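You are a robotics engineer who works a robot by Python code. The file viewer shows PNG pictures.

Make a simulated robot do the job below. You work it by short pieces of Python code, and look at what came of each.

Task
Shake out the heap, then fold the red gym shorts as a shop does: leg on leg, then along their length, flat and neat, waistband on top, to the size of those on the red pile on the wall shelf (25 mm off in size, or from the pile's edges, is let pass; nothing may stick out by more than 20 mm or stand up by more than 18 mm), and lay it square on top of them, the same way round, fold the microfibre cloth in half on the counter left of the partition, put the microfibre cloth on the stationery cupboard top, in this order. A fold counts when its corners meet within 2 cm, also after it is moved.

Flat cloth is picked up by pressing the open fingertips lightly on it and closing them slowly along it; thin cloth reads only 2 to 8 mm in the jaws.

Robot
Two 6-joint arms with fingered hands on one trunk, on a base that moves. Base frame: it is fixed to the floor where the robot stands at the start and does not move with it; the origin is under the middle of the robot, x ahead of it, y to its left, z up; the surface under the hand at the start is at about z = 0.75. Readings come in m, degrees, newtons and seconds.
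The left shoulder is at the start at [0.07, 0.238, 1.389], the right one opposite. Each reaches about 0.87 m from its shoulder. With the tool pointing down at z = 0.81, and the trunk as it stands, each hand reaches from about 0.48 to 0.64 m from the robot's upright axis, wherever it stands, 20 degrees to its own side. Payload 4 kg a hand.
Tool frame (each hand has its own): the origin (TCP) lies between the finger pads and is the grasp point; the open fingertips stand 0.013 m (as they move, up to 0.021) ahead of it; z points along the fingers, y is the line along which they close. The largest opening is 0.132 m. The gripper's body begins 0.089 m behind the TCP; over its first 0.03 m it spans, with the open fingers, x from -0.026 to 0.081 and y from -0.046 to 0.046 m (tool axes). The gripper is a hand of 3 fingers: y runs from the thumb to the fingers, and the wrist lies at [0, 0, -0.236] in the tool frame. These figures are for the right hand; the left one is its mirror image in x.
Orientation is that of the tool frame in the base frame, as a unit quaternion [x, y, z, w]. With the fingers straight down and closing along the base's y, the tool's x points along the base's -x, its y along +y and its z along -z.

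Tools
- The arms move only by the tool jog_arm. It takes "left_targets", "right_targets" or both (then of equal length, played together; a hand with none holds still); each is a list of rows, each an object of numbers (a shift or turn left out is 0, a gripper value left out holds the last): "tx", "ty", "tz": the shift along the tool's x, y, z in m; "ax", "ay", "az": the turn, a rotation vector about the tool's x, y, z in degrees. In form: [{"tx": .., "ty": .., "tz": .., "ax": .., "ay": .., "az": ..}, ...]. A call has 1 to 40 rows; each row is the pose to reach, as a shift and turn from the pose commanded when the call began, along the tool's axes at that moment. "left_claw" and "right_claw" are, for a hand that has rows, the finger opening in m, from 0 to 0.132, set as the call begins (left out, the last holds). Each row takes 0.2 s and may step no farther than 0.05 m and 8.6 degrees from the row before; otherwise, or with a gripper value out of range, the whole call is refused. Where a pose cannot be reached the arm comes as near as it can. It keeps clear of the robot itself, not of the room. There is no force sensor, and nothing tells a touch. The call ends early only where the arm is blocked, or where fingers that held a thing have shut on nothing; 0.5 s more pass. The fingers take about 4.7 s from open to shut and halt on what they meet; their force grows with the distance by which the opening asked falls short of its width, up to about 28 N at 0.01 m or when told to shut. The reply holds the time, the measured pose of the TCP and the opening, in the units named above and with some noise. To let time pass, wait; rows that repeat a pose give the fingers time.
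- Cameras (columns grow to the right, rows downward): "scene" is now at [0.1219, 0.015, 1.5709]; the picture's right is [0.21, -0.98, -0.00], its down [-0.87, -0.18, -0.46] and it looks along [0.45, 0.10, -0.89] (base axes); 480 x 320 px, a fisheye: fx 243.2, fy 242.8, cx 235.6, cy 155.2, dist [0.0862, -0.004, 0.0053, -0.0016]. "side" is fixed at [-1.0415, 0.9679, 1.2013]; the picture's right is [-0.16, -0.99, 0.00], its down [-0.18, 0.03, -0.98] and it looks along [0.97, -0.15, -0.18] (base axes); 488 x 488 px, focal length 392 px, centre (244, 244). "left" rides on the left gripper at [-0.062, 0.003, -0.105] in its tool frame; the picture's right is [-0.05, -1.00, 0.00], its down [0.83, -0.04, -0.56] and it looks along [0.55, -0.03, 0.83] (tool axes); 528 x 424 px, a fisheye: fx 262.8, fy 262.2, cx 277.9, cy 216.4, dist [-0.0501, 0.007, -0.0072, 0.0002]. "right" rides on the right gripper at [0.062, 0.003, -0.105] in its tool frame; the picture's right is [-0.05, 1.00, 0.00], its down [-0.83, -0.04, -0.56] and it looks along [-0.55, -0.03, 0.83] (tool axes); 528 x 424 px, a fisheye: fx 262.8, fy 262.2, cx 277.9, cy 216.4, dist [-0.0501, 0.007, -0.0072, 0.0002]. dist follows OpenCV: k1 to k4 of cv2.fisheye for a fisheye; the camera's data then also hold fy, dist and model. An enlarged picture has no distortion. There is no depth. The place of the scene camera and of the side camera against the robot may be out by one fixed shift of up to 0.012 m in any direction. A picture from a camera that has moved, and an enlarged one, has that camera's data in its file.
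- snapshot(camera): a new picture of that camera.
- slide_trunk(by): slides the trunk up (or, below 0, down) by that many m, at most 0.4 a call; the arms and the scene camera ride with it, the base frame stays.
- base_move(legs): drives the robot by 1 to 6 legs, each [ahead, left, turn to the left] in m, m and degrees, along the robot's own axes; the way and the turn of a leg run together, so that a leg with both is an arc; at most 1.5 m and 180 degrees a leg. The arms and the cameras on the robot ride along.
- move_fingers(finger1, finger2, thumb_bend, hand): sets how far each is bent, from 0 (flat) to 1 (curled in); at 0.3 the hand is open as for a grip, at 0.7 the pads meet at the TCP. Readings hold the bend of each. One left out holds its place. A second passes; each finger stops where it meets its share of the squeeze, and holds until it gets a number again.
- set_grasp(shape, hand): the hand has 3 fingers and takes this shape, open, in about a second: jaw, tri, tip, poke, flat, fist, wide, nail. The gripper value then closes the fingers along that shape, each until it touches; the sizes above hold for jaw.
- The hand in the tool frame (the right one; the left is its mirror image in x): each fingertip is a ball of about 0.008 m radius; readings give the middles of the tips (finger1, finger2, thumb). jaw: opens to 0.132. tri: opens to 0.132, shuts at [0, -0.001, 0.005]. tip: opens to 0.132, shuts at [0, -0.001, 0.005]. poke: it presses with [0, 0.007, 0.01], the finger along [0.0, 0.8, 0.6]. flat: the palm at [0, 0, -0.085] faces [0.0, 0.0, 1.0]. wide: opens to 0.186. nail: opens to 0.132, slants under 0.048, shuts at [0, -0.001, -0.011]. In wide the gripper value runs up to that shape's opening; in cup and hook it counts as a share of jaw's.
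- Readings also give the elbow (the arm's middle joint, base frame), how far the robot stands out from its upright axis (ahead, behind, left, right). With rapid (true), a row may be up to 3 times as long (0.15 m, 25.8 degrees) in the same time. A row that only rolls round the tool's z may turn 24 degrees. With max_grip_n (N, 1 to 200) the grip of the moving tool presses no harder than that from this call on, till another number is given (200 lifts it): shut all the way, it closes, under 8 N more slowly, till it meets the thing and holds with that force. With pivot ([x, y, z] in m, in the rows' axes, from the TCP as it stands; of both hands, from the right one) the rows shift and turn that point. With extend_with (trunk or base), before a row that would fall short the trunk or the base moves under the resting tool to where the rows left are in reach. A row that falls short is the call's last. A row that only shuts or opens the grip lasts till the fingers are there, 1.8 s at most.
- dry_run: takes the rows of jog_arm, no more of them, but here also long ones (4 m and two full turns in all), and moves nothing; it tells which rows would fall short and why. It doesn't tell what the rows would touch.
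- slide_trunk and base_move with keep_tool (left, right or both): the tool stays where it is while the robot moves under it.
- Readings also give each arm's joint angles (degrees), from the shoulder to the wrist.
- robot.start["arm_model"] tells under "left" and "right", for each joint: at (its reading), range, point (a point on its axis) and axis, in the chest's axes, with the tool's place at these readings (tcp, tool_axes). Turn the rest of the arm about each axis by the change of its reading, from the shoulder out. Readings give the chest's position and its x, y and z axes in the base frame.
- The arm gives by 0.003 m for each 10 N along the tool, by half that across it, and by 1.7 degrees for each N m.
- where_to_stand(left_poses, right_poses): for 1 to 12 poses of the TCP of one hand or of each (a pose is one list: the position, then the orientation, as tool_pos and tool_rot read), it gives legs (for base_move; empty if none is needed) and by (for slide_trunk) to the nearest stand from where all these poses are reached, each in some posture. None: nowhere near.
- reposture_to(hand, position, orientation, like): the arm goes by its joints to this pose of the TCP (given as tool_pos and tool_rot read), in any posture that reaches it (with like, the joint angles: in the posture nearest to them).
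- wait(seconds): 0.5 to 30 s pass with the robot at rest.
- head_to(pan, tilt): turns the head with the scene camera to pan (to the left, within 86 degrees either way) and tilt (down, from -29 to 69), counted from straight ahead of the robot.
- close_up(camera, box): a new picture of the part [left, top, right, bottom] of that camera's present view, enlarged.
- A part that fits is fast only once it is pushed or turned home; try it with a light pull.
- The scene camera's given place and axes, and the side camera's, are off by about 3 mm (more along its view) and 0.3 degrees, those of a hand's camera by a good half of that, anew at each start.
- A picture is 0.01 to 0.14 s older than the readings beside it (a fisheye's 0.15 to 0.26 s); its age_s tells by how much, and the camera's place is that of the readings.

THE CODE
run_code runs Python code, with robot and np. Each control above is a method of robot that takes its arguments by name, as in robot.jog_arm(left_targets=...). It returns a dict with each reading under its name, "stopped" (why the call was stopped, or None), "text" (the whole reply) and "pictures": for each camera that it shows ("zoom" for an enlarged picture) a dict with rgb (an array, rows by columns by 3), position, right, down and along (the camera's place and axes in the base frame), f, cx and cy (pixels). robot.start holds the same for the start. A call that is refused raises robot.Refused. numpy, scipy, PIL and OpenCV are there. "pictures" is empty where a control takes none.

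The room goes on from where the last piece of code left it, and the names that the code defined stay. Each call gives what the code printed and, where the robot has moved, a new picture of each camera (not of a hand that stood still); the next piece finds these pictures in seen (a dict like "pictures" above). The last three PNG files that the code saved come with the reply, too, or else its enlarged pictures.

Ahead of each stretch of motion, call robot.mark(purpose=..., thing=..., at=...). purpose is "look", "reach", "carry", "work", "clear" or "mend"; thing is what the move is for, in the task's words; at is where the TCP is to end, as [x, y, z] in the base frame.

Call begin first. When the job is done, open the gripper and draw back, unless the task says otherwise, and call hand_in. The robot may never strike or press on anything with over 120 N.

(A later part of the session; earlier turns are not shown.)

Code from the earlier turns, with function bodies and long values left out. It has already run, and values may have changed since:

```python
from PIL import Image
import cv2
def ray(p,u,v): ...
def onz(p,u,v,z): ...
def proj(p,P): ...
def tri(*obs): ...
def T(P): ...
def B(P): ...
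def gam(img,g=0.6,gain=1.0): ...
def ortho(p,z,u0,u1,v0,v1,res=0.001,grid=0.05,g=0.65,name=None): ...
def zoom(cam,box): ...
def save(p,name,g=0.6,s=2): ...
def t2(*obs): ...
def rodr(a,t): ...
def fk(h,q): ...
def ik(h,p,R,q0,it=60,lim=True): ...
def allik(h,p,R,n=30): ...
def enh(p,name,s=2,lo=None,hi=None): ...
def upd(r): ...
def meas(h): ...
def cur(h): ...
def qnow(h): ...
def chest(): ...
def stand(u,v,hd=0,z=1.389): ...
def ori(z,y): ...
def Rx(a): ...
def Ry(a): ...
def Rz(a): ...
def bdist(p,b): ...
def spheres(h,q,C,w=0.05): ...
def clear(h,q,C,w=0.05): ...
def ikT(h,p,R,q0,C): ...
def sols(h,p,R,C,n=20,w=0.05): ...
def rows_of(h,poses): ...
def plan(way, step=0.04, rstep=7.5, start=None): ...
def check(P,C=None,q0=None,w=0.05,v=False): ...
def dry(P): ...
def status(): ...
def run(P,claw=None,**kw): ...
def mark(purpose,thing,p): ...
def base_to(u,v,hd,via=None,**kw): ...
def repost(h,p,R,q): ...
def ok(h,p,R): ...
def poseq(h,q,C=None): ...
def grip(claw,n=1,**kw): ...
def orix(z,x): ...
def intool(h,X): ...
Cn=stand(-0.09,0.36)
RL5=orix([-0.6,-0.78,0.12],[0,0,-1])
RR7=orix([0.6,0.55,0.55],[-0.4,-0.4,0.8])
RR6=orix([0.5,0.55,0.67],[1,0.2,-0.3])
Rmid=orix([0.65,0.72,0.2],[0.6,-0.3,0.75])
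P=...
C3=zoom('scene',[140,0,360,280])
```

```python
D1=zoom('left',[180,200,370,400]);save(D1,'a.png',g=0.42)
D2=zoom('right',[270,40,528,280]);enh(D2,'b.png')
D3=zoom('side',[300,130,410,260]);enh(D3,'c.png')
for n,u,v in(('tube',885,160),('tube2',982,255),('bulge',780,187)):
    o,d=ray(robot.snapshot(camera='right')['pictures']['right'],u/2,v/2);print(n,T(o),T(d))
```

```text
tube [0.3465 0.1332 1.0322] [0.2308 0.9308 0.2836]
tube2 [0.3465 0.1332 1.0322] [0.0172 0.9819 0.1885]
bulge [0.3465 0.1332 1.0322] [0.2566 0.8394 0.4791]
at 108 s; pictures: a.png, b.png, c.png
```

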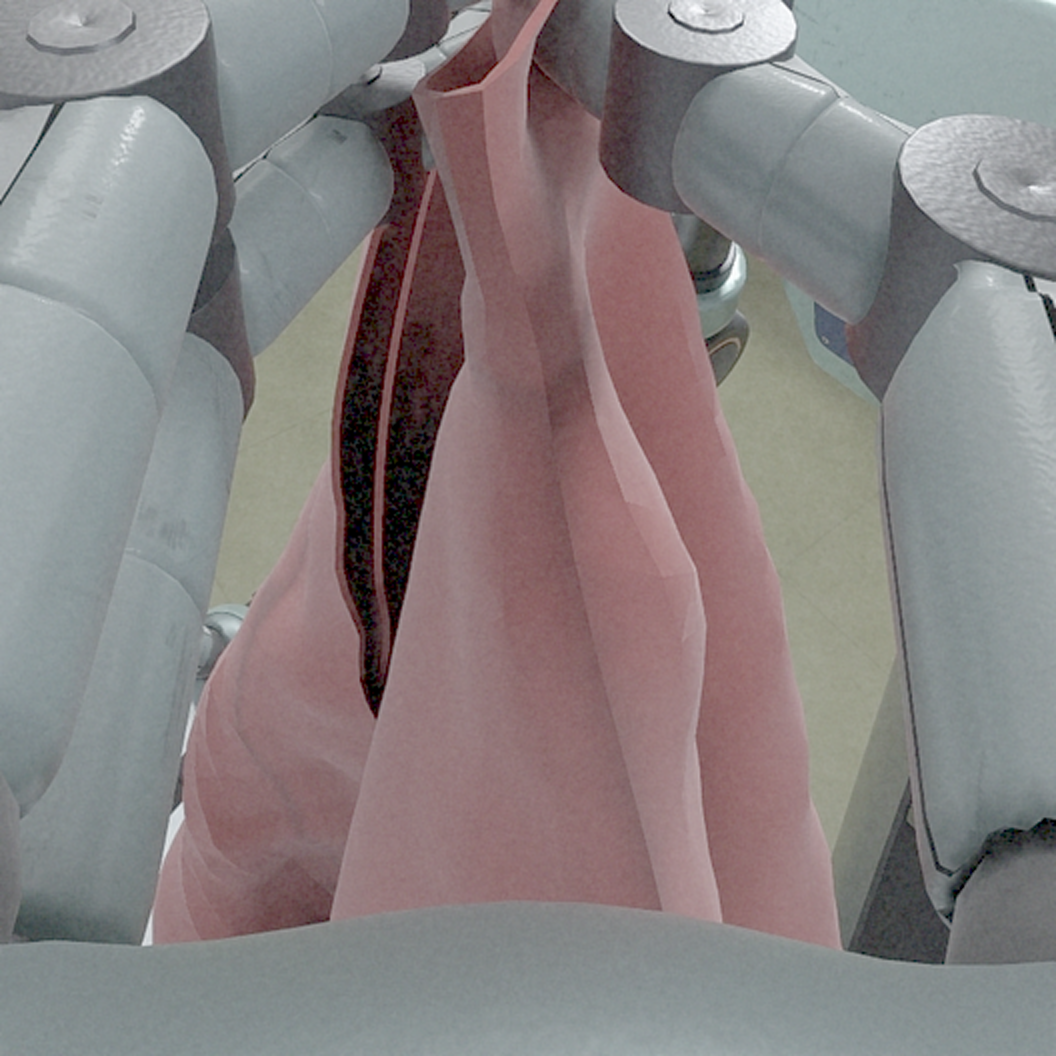

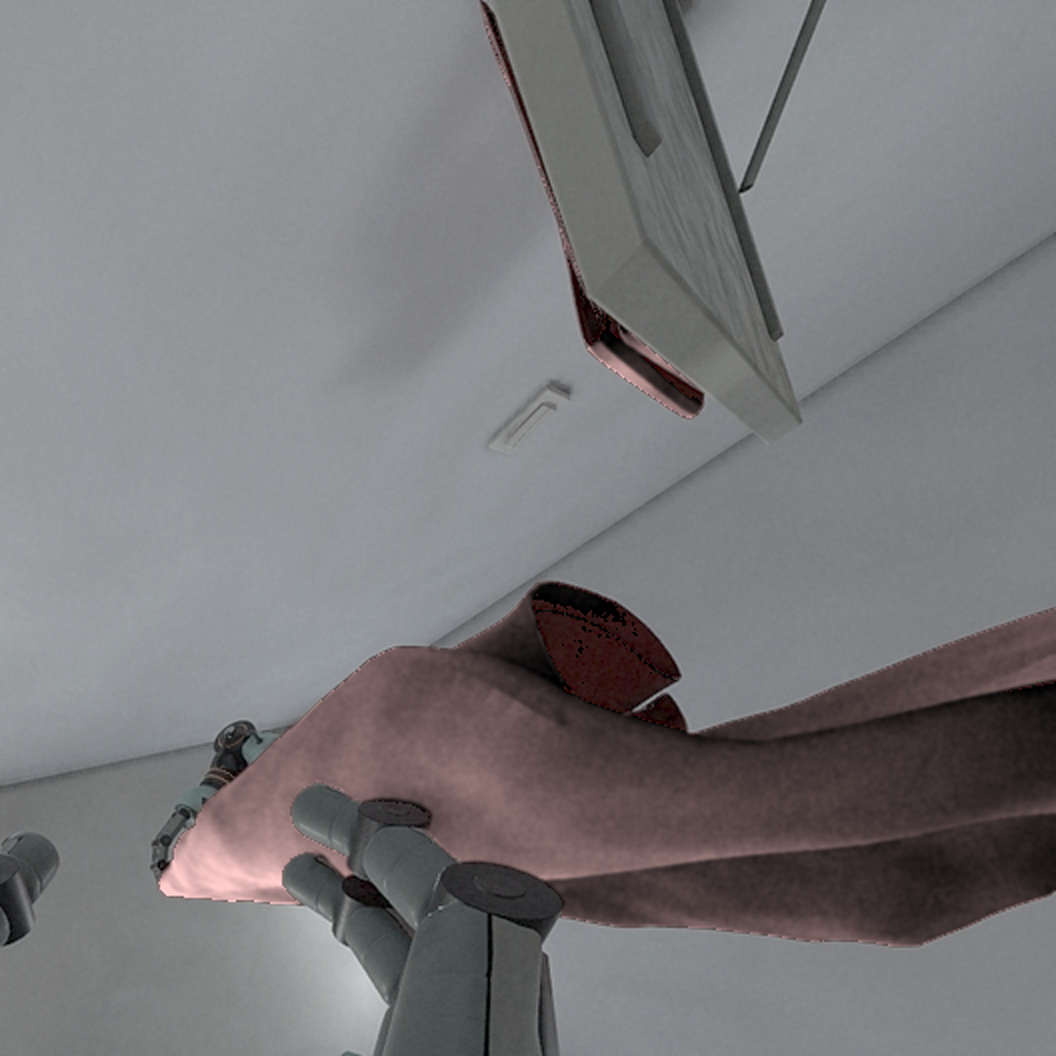

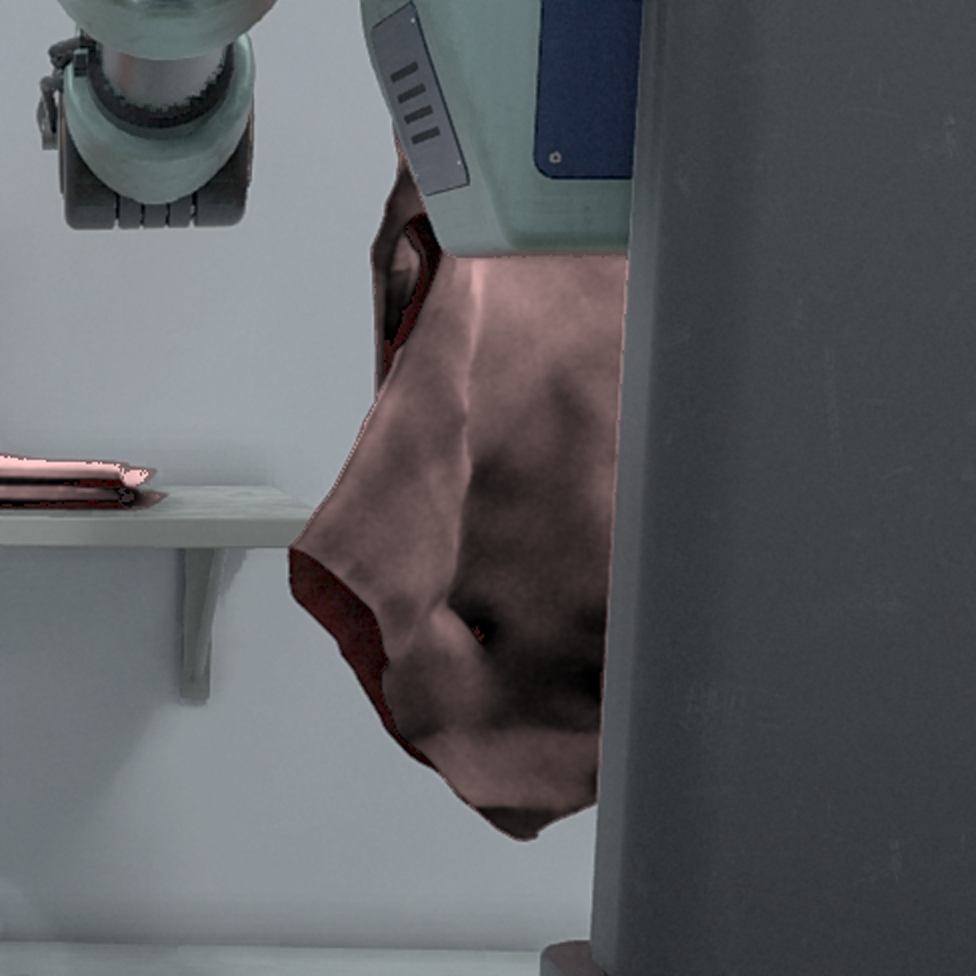

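```python
R0=orix([1,0,0],[0,0,-1])
def HL(psi,p,tau=0,fw=0): return Rx(tau)@Ry(-fw)@Rz(psi)@Ry(p)@R0
print(np.round(HL(-128,-7),2),np.round(cur('left')[1],2))
C=chest()
for z in(1.5,1.45):
  for tau,fw in((-40,20),(-45,25),(-35,30)):
    R=HL(-240,90,tau,fw);print(z,tau,fw,np.round(R[:,2],2),sols('left',[0.36,0.39,z],R,C,n=12,w=0))
```

```text
[[-0.08  0.79 -0.61]
 [-0.1  -0.62 -0.78]
 [-0.99  0.    0.12]] [[-0.07  0.79 -0.61]
 [-0.1  -0.61 -0.79]
 [-0.99 -0.    0.12]]
1.5 -40 20 [ 0.34 -0.6  -0.72] []
1.5 -45 25 [ 0.42 -0.64 -0.64] []
1.5 -35 30 [ 0.5  -0.5  -0.71] []
1.45 -40 20 [ 0.34 -0.6  -0.72] []
1.45 -45 25 [ 0.42 -0.64 -0.64] []
1.45 -35 30 [ 0.5  -0.5  -0.71] []
at 108 s; pictures: none, as the robot has not moved
```

```python
p,R=cur('left')
P=plan({'left':[(p,R@Rz(100))]},rstep=7)
check(P,w=0);dry(P)
mark('work','red gym shorts',p)
run(P);upd(robot.wait(seconds=2));status()
D2=zoom('right',[260,20,528,290]);enh(D2,'b.png')
C3=zoom('scene',[140,0,360,280]);enh(C3,'c.png')
```

```text
left rows 15 ikerr 0.0001 maxdq 7 clear (0.262, 'shelf', 'upper', 0) qend [  67.   -3.   79.  123. -104.  -38.]
every row is in reach
left fingertips at the last pose, as now bent (base frame): [[0.417, 0.3, 1.558], [0.429, 0.281, 1.568], [0.424, 0.29, 1.556]]
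left p [0.3413 0.3901 1.5597] z [-0.61 -0.78  0.12] y [-0.06  0.2   0.98] w 0.0 q [  66.5   -3.    79.1  123.3 -103.7  -37.7] ('err', array([ 0.0013,  0.0001, -0.0003]))
right p [0.3506 0.1899 1.1393] z [0.5  0.55 0.67] y [-0.31  0.83 -0.46] w 0.0707 q [-14.2  10.4  92.5 154.6 -69.  102. ] ('err', array([ 0.0006, -0.0001, -0.0007]))
chest [-0.092  0.356  1.389] hd 0.3 t 113.6
at 114 s; pictures: scene, left, side, b.png, c.png
```

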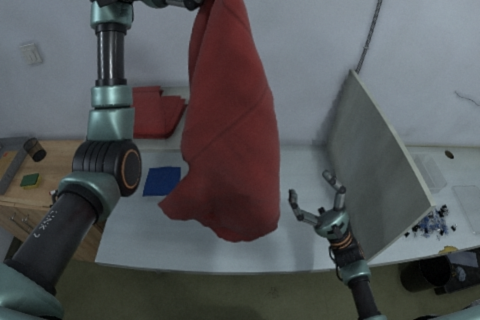

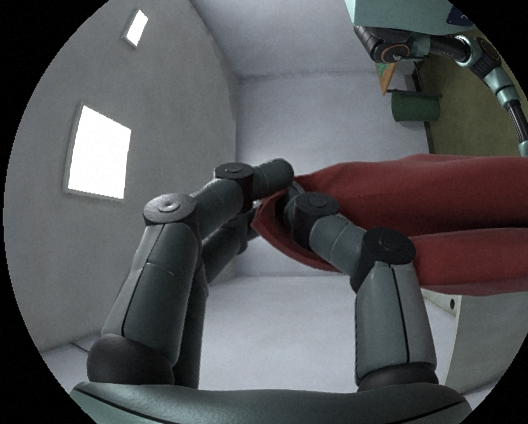

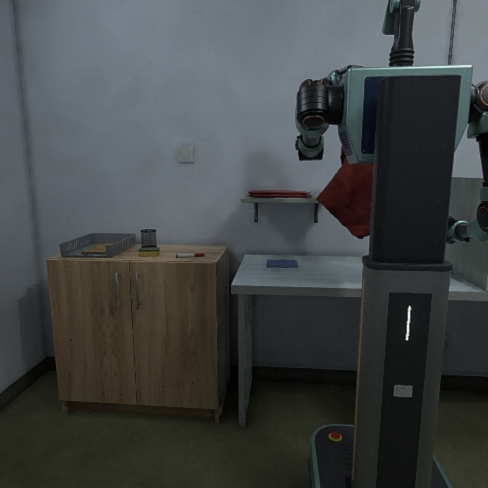

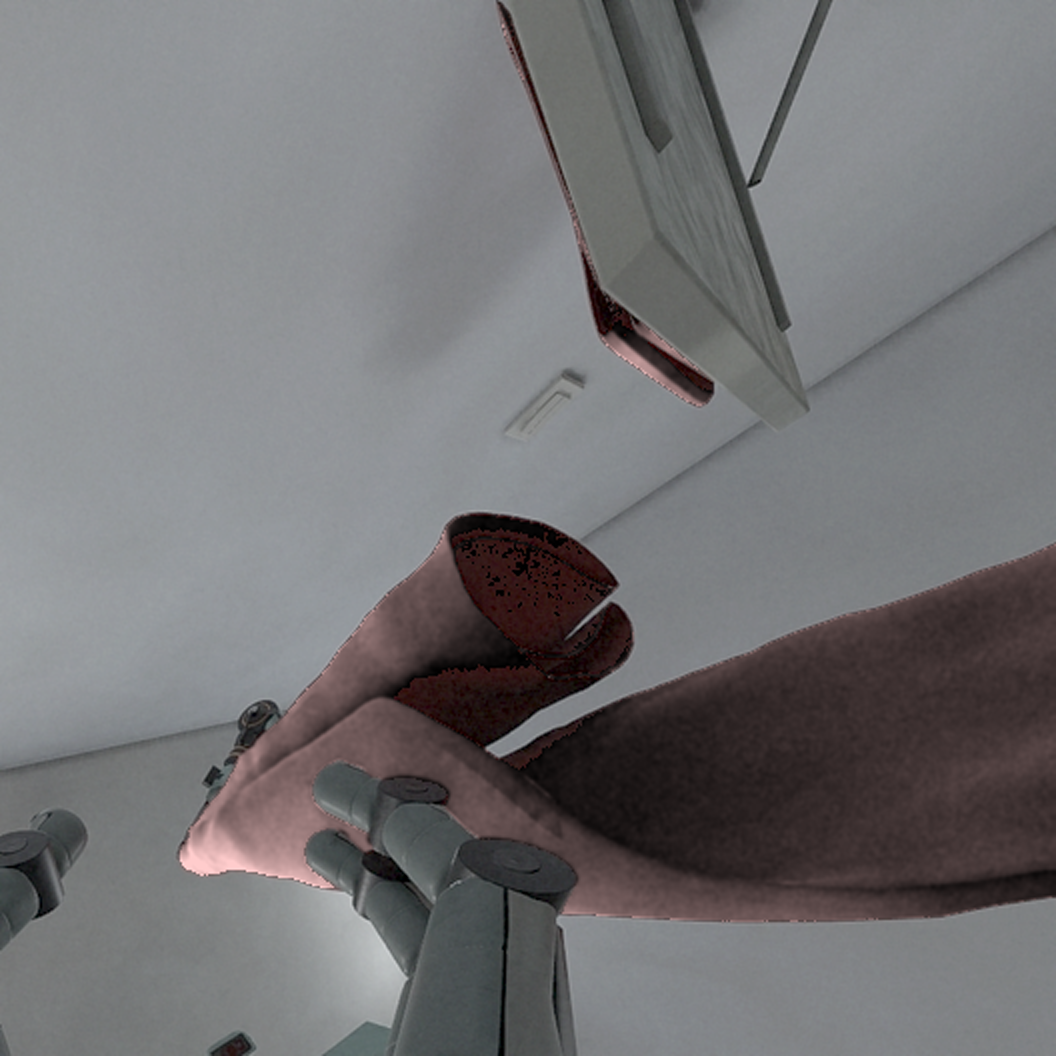

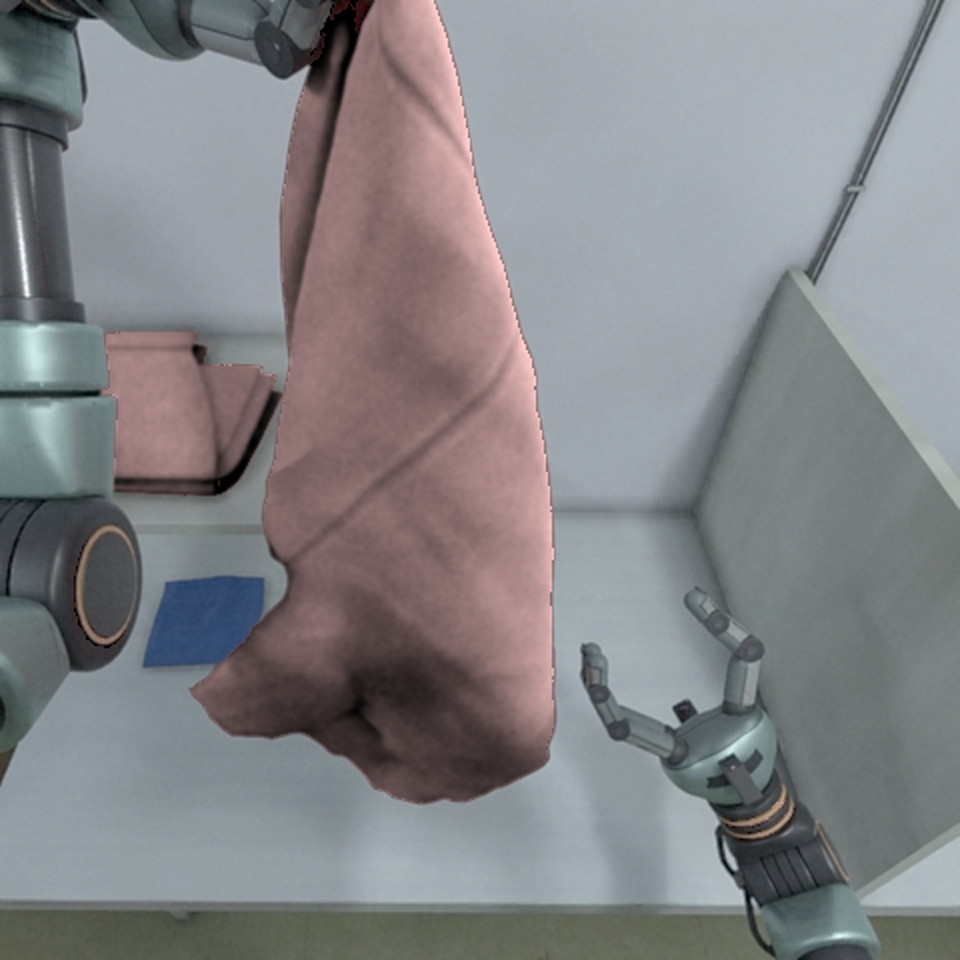

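```python
p,R=cur('left')
RR8=orix([0.2,0.75,0.63],[1,0,-0.2])
P=plan({'left':[(p,R@Rz(105))],'right':[([0.42,0.215,1.14],RR8)]},rstep=7)
check(P,w=0.07);dry(P)
```

```text
left rows 15 ikerr 0.0001 maxdq 7 clear (0.262, 'shelf', 'upper', 0) qend [  67.   -3.   79.  123. -104. -143.]
right rows 15 ikerr 0.0002 maxdq 2 clear (0.066, 'part', 'wrist', 14) qend [ 12.  10.  65. 140. -89.  92.]
arm-arm 0.330
every row is in reach
left fingertips at the last pose, as now bent (base frame): [[0.425, 0.287, 1.549], [0.417, 0.296, 1.57], [0.428, 0.288, 1.562]]
right fingertips at the last pose, as now bent (base frame): [[0.475, 0.132, 1.108], [0.453, 0.139, 1.114], [0.462, 0.076, 1.175]]
at 115 s; pictures: scene, side
```

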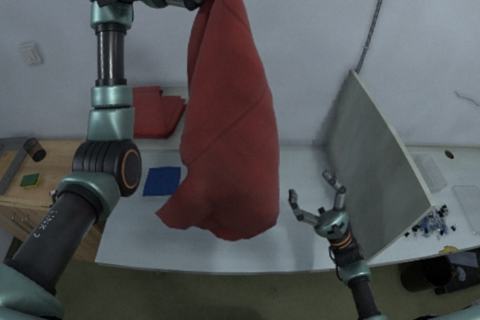

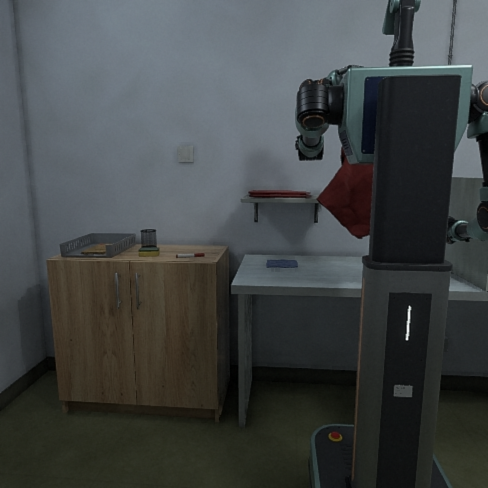

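```python
mark('reach','red gym shorts',[0.42,0.215,1.14])
run(P);upd(robot.wait(seconds=2));status()
D2=zoom('right',[240,60,528,350]);enh(D2,'b.png')
C3=zoom('scene',[140,0,360,280]);enh(C3,'c.png')
```

```text
left p [0.341  0.3907 1.5598] z [-0.61 -0.78  0.12] y [-0.75  0.52 -0.42] w 0.0 q [  66.6   -3.    79.2  123.4 -103.9 -142.6] ('err', array([ 0.001 ,  0.0007, -0.0002]))
right p [0.4204 0.2148 1.1398] z [0.2  0.75 0.63] y [-0.15  0.66 -0.74] w 0.0707 q [ 11.4  10.2  66.7 140.4 -88.7  92.2] ('err', array([ 0.0004, -0.0002, -0.0002]))
chest [-0.092  0.356  1.389] hd 0.3 t 121.2
at 122 s; pictures: scene, right, left, side, b.png, c.png
```

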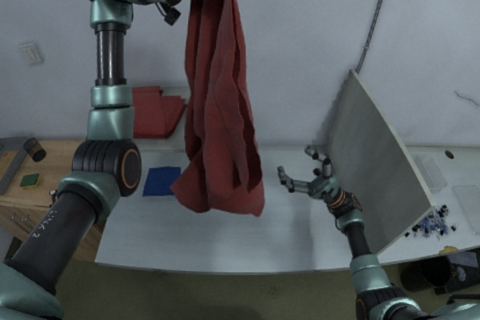

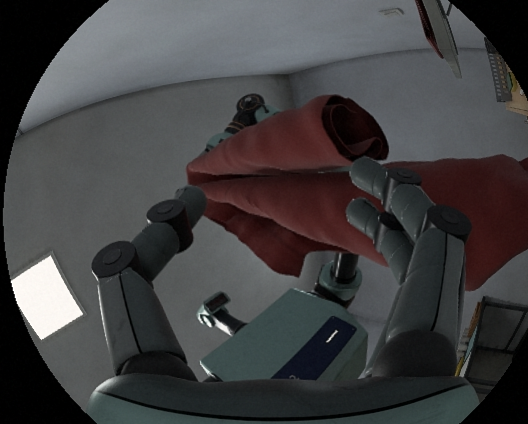

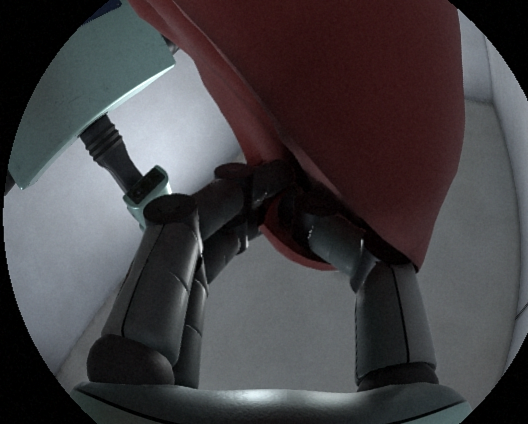

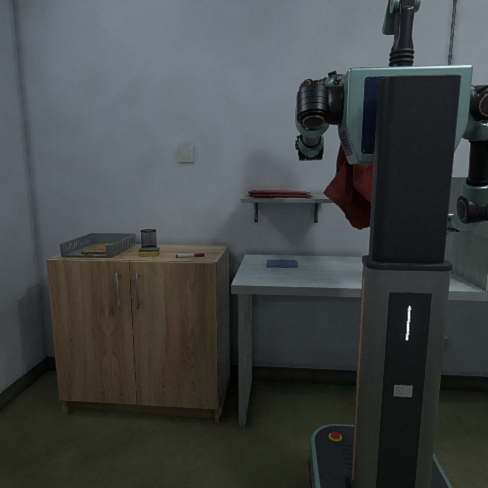

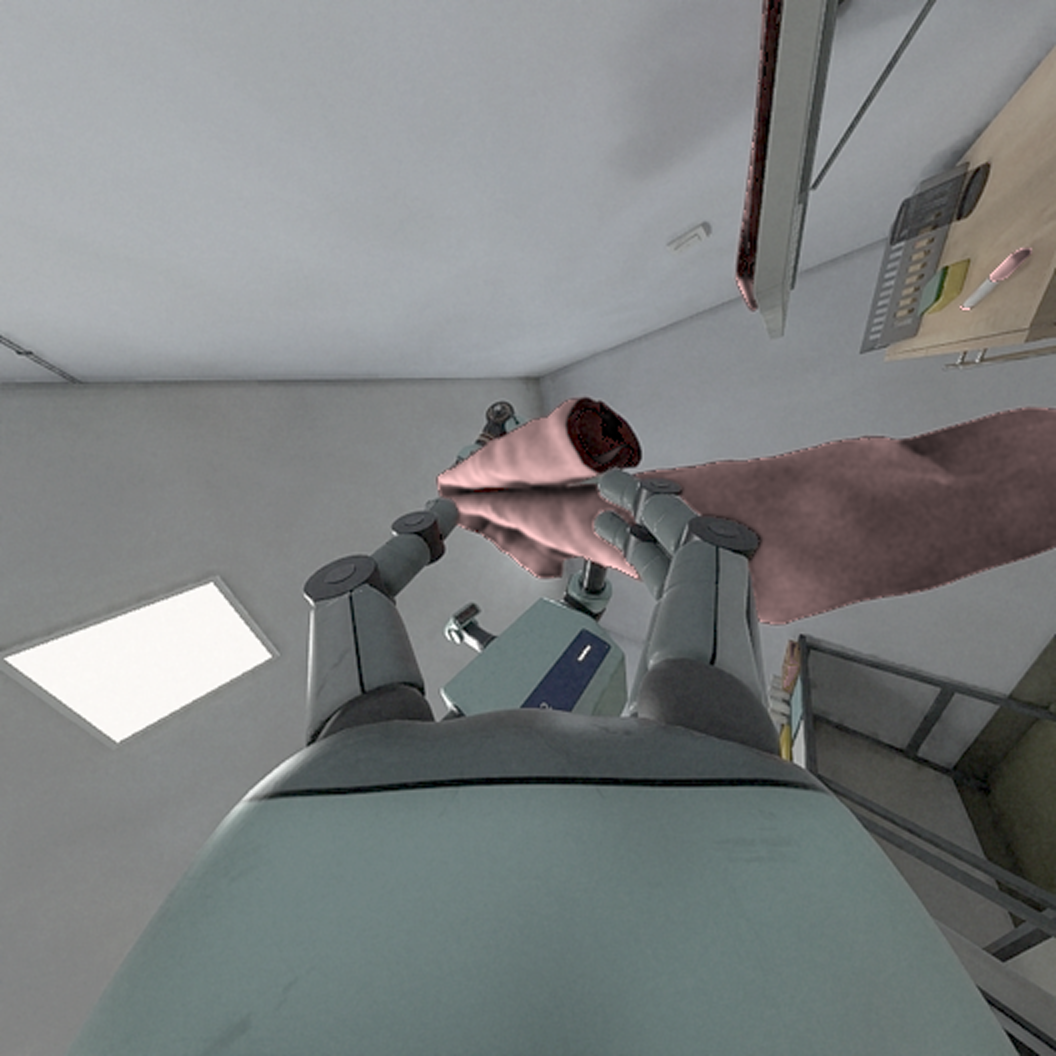

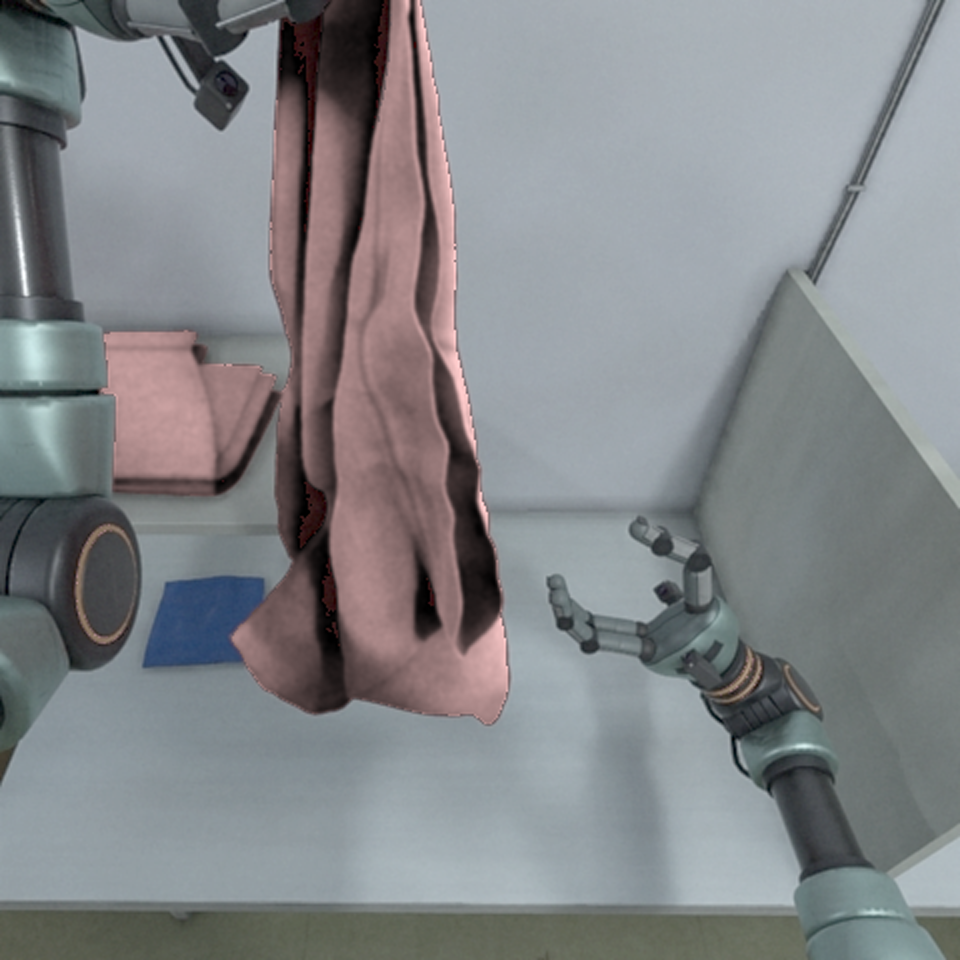

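```python
upd(robot.wait(seconds=1))
E1=zoom('scene',[195,120,285,225]);save(E1,'a.png',g=0.45)
E2=zoom('right',[200,160,380,310]);save(E2,'b.png',g=0.4)
```

```text
at 126 s; pictures: scene, side, a.png, b.png
```

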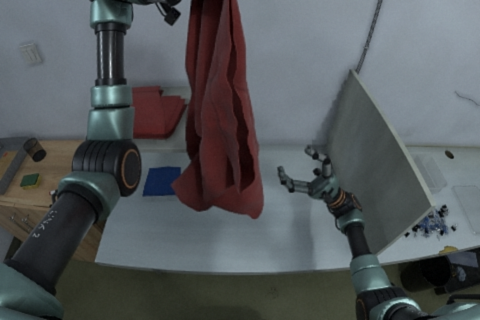

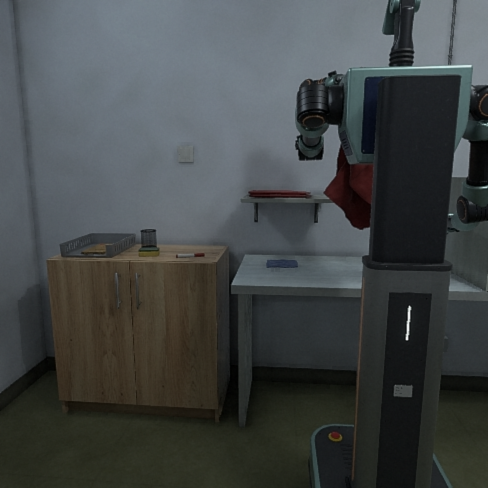

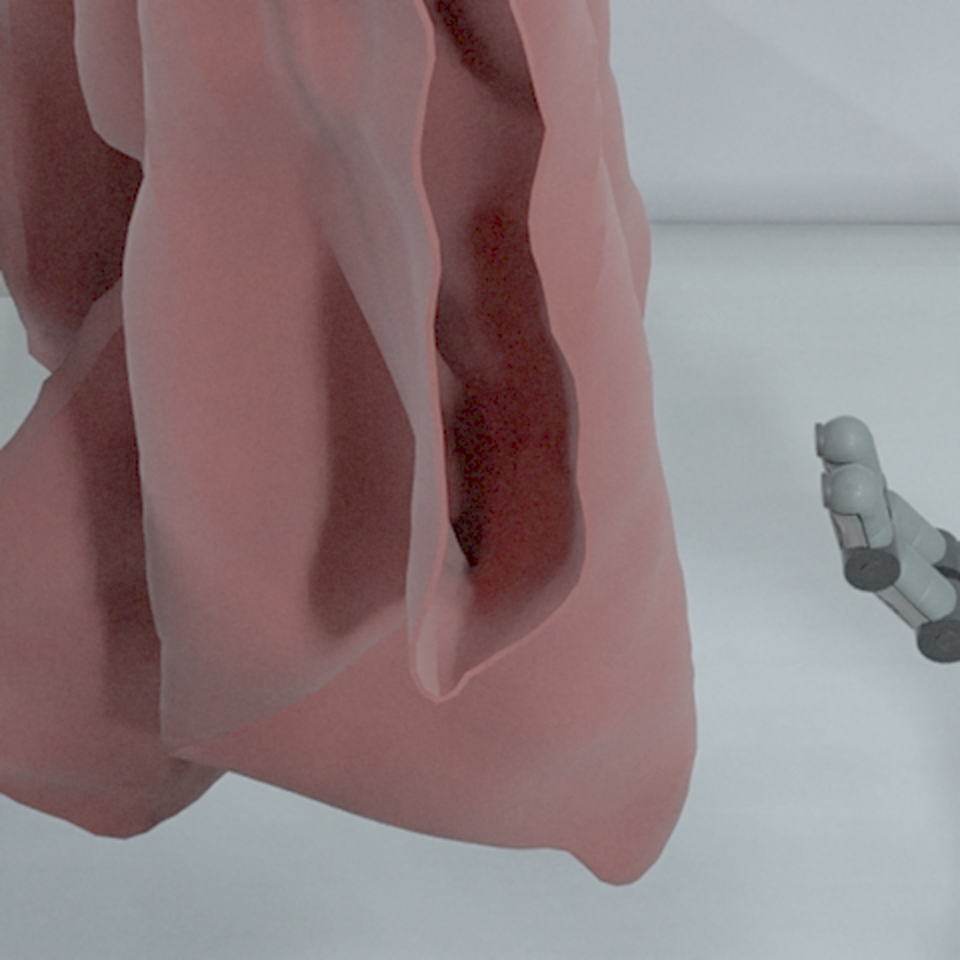

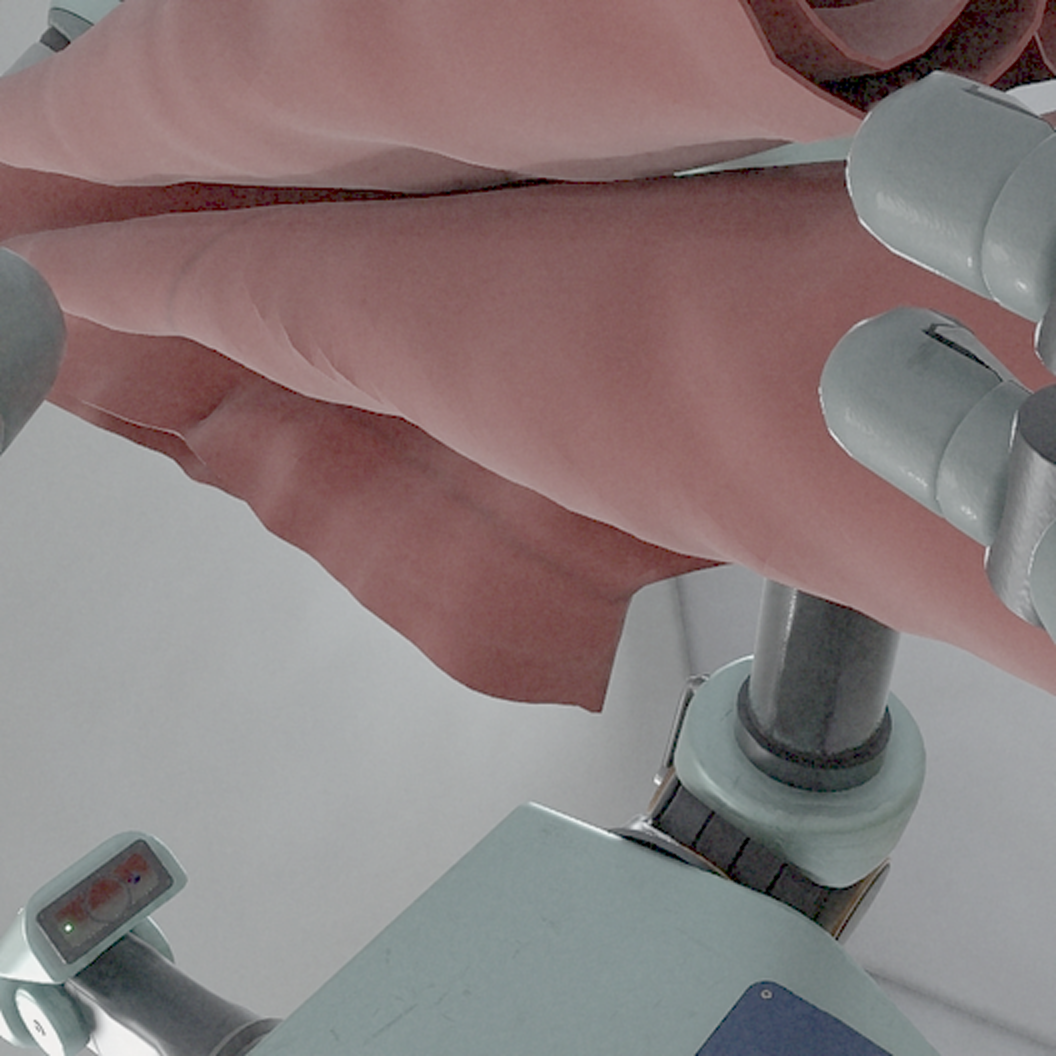

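```python
print('corner',t2((E1,440/2,700/2),(E2,601/2,712/2)))
print('bulge',t2((E1,578/2,585/2),(E2,480/2,690/2)))
print('seam',t2((E1,440/2,570/2),(E2,632/2,595/2)))
# epipolar check
im=cv2.resize(gam(E1['rgb'],0.45),None,fx=2,fy=2)
for (u,v),c in(((632,595),(0,255,0)),((601,712),(255,255,0)),((720,565),(0,255,255)),((480,690),(255,0,255))):
    o,d=ray(E2,u/2,v/2)
    for s in np.arange(0.2,0.42,0.01):
        x=proj(E1,o+s*d)*2;cv2.circle(im,(int(x[0]),int(x[1])),3,c,-1)
Image.fromarray(im).save('a.png')
```

```text
corner (array([0.2489, 0.3581, 1.2628]), [0.0001, 0.0001])
bulge (array([0.2638, 0.3345, 1.2795]), [0.0015, 0.0015])
seam (array([0.288 , 0.3583, 1.2461]), [0.0004, 0.0004])
at 126 s; pictures: a.png
```

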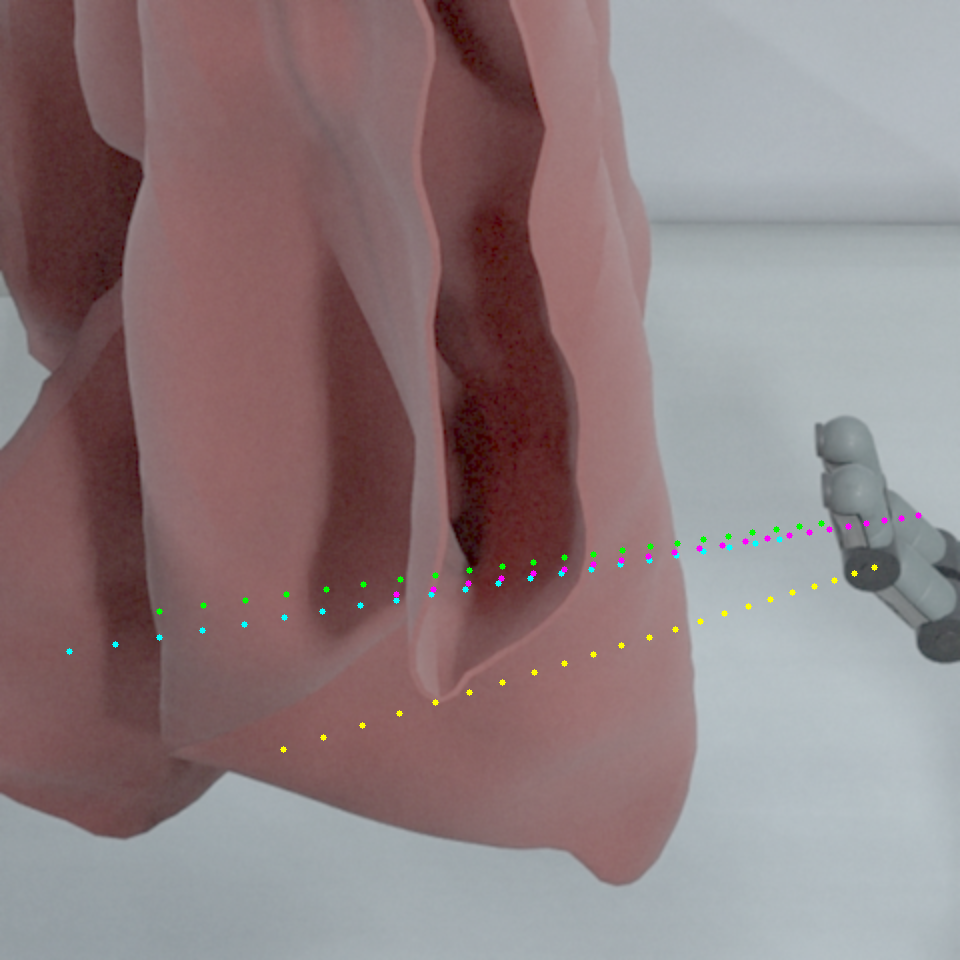

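```python
p,R=cur('left')
RR9=orix([0.70,0.59,0.40],[0,0,1])
pre=np.array([0.26,0.205,1.225])
P=plan({'left':[([0.37,0.355,1.56],Rz(40)@R)],'right':[(pre,RR9)]},rstep=7)
check(P,w=0.07,v=False);dry(P)
q=qnow('right')
for pp in P['right'][::2]:
    q,e=ikT('right',*pp,q,chest());print(np.round(q),round(e,4))
```

```text
left rows 19 ikerr 0.0002 maxdq 3 clear (0.249, 'shelf', 'upper', 12) qend [  56.   -1.  111.   88.  -83. -129.]
right rows 19 ikerr 0.0078 maxdq 11 clear (0.045, 'part', 'wrist', 6) qend [-46.  29. 137. 164. -32. -52.]
arm-arm 0.282
every row is in reach
left fingertips at the last pose, as now bent (base frame): [[0.451, 0.245, 1.55], [0.437, 0.248, 1.57], [0.45, 0.248, 1.562]]
right fingertips at the last pose, as now bent (base frame): [[0.322, 0.094, 1.238], [0.332, 0.099, 1.216], [0.288, 0.175, 1.226]]
[  9.  11.  71. 140. -86.  87.] 0.0
[  3.  14.  82. 139. -80.  78.] 0.0
[ -3.  17.  92. 139. -72.  67.] 0.0
[ -9.  21. 101. 139. -65.  56.] 0.0
[-15.  24. 109. 141. -57.  43.] 0.0
[-22.  28. 117. 144. -49.  27.] 0.0001
[-28.  31. 123. 149. -41.   9.] 0.0001
[-35.  33. 129. 156. -35. -11.] 0.0001
[-40.  32. 134. 162. -32. -33.] 0.0
[-46.  29. 137. 164. -32. -52.] 0.0078
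at 129 s; pictures: scene, side
```

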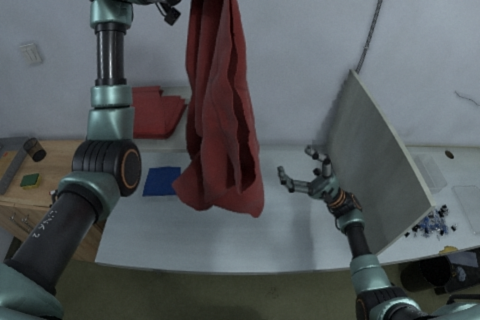

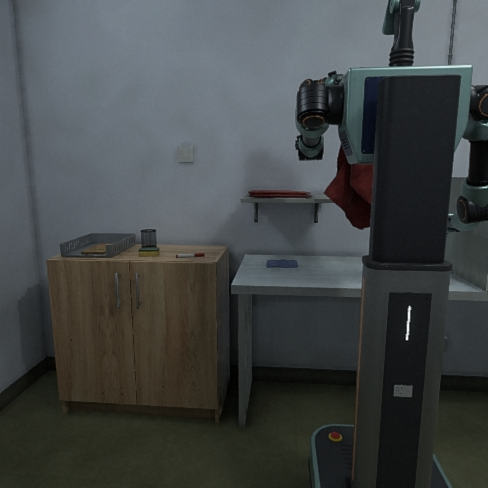

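```python
RR9=orix([0.74,0.60,0.28],[0,0,1])
pre=np.array([0.305,0.215,1.24])
P=plan({'left':[([0.385,0.38,1.56],Rz(20)@R),([0.42,0.365,1.56],Rz(40)@R)],'right':[([0.365,0.225,1.19],plan({'right':[(pre,RR9)]},rstep=1)['right'][60][1]),(pre,RR9)]},rstep=7)
check(P,w=0.07,v=False);dry(P)
```

```text
left rows 19 ikerr 0.0002 maxdq 2 clear (0.25, 'shelf', 'upper', 17) qend [  59.    1.   99.   91.  -83. -137.]
right rows 19 ikerr 0.0000 maxdq 9 clear (0.049, 'part', 'wrist', 5) qend [-37.  30. 141. 141. -17. -23.]
arm-arm 0.286
every row is in reach
left fingertips at the last pose, as now bent (base frame): [[0.502, 0.242, 1.55], [0.488, 0.245, 1.57], [0.501, 0.245, 1.562]]
right fingertips at the last pose, as now bent (base frame): [[0.369, 0.093, 1.253], [0.376, 0.096, 1.23], [0.335, 0.173, 1.241]]
at 131 s; pictures: scene, side
```

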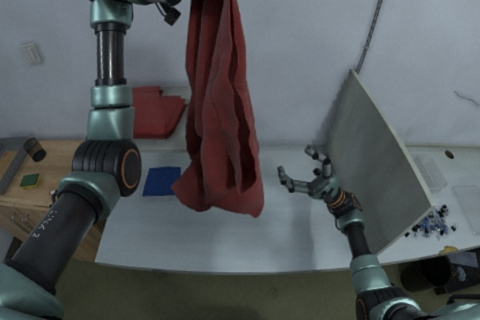

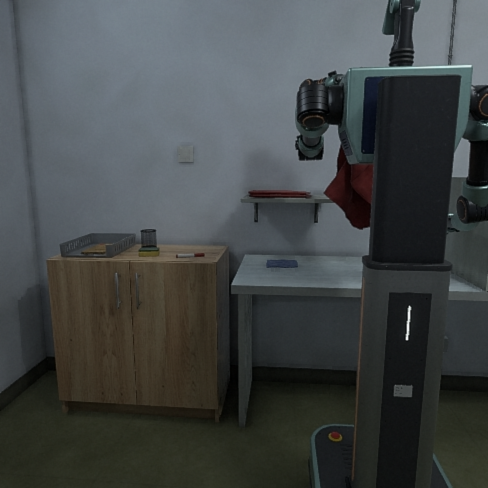

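```python
mark('reach','red gym shorts',pre)
run(P);upd(robot.wait(seconds=2));status()
E1=zoom('scene',[225,95,335,215]);save(E1,'a.png',g=0.45)
E2=zoom('right',[150,30,400,280]);save(E2,'b.png',g=0.45)
```

```text
left p [0.4208 0.3656 1.5596] z [ 0.04 -0.99  0.12] y [-0.91 -0.09 -0.42] w 0.0 q [  59.1    0.7   99.1   91.6  -82.5 -136.9] ('err', array([ 0.0008,  0.0006, -0.0004]))
right p [0.3057 0.2149 1.2396] z [0.74 0.61 0.28] y [ 0.63 -0.78  0.  ] w 0.0707 q [-37.1  31.1 141.4 142.9 -16.1 -25.2] ('err', array([ 0.0007, -0.0001, -0.0004]))
chest [-0.093  0.356  1.389] hd 0.3 t 137.9
at 138 s; pictures: scene, right, left, side, a.png, b.png
```

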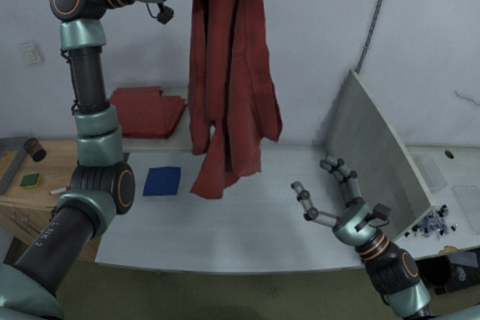

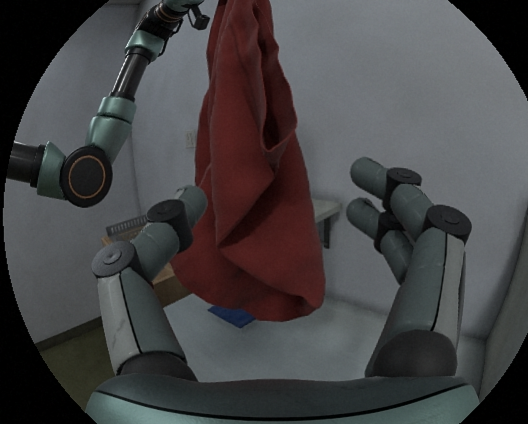

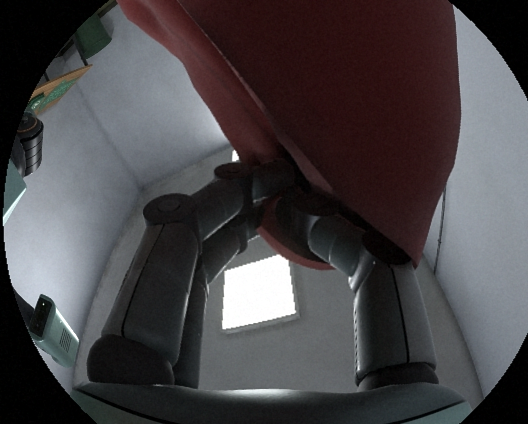

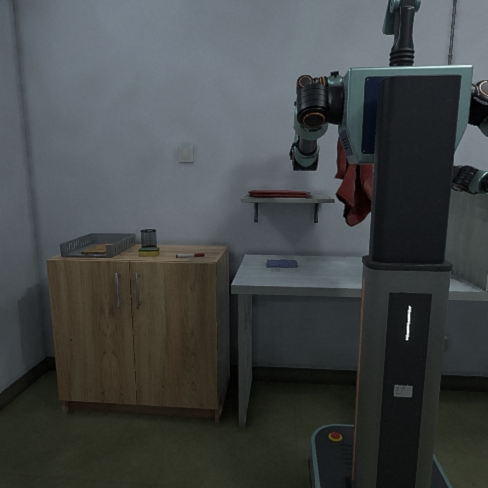

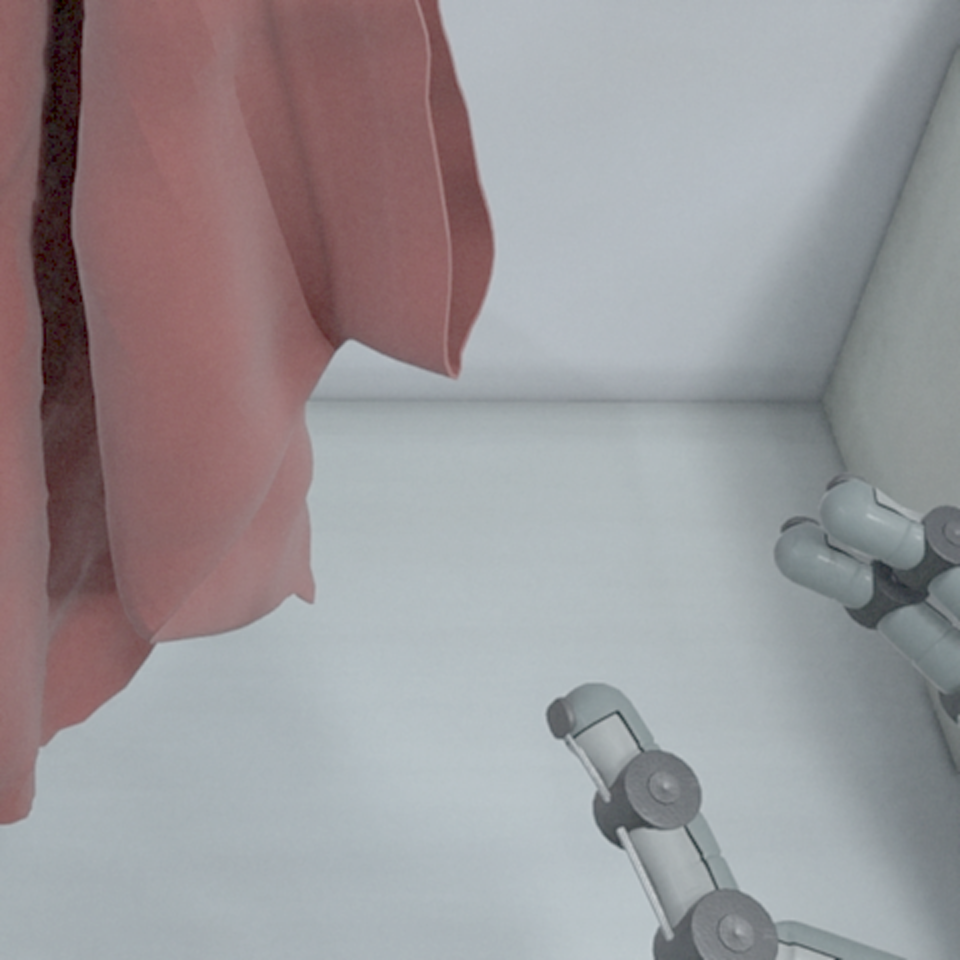

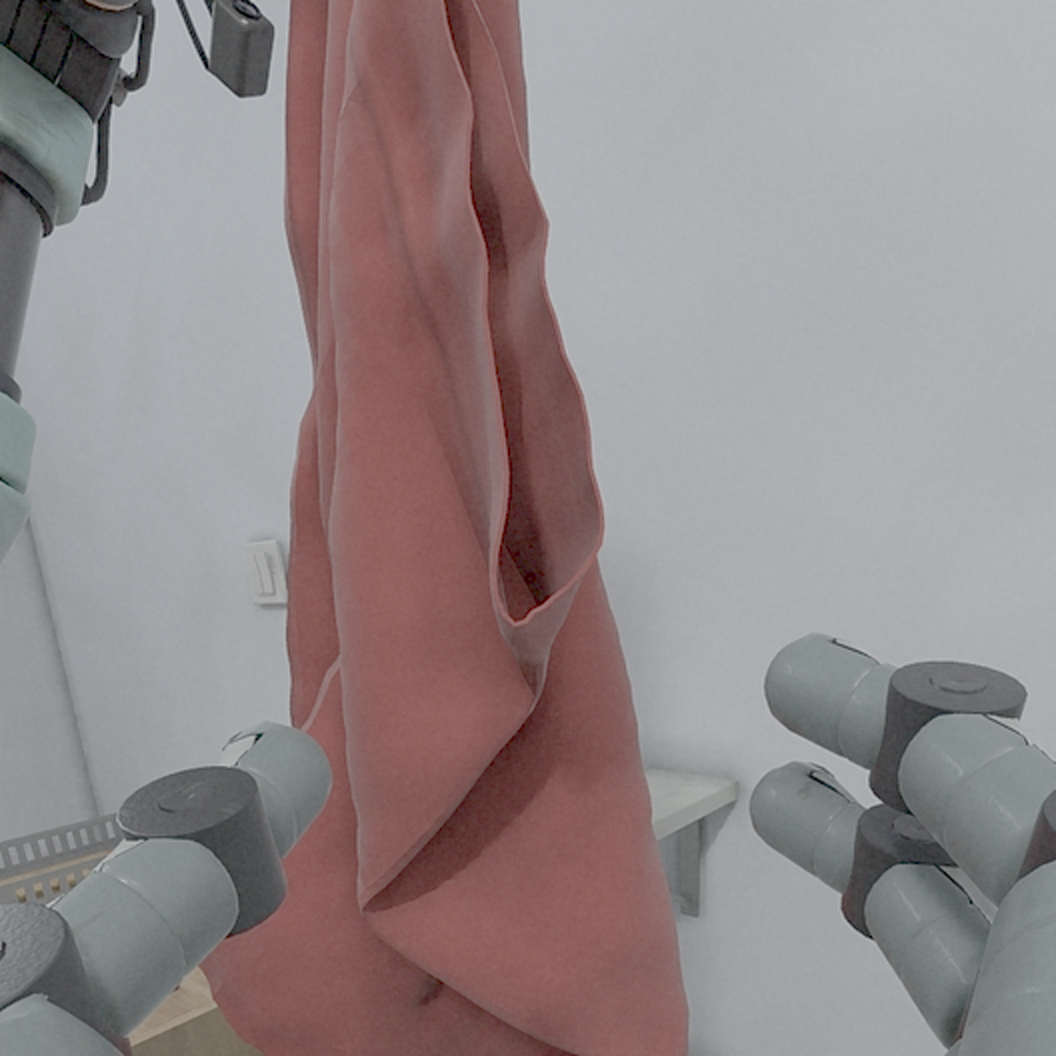

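```python
c,_=t2((E1,455/2,377/2),(E2,517/2,624/2));print(c,_)
s,_=t2((E1,350/2,340/2),(E2,545/2,690/2));print(s,_)
b,_=t2((E1,492/2,255/2),(E2,603/2,530/2));print(b,_)
l=(s-c)/np.linalg.norm(s-c);print(l)
g=c+0.016*l+np.array([0.004,0.003,0.017])+0.004*RR9[:,1]
print(g,RR9.T@(c-g),RR9.T@(b-g),RR9.T@(s-g))
P=plan({'right':[(g-0.04*RR9[:,2],RR9),(g,RR9)]},step=[0.03,0.02]);check(P,w=0.06);dry(P)
```

```text
[0.3725 0.2765 1.2606] [0.003, 0.003]
[0.4093 0.2984 1.2375] [0.0036, 0.0036]
[0.3965 0.2666 1.2824] [0.0014, 0.0014]
[ 0.7558  0.4503 -0.4755]
[0.3911 0.2836 1.27  ] [-0.0037 -0.0062 -0.0208] [ 0.0137  0.0166 -0.0028] [-0.0378 -0.0001  0.0133]
right rows 5 ikerr 0.0081 maxdq 35 clear (0.151, 'part', 'wrist', 0) qend [-14.  -8. 134.  73. -45.  25.]
every row is in reach
right fingertips at the last pose, as now bent (base frame): [[0.469, 0.138, 1.282], [0.476, 0.141, 1.26], [0.436, 0.218, 1.271]]
at 139 s; pictures: scene, side
```

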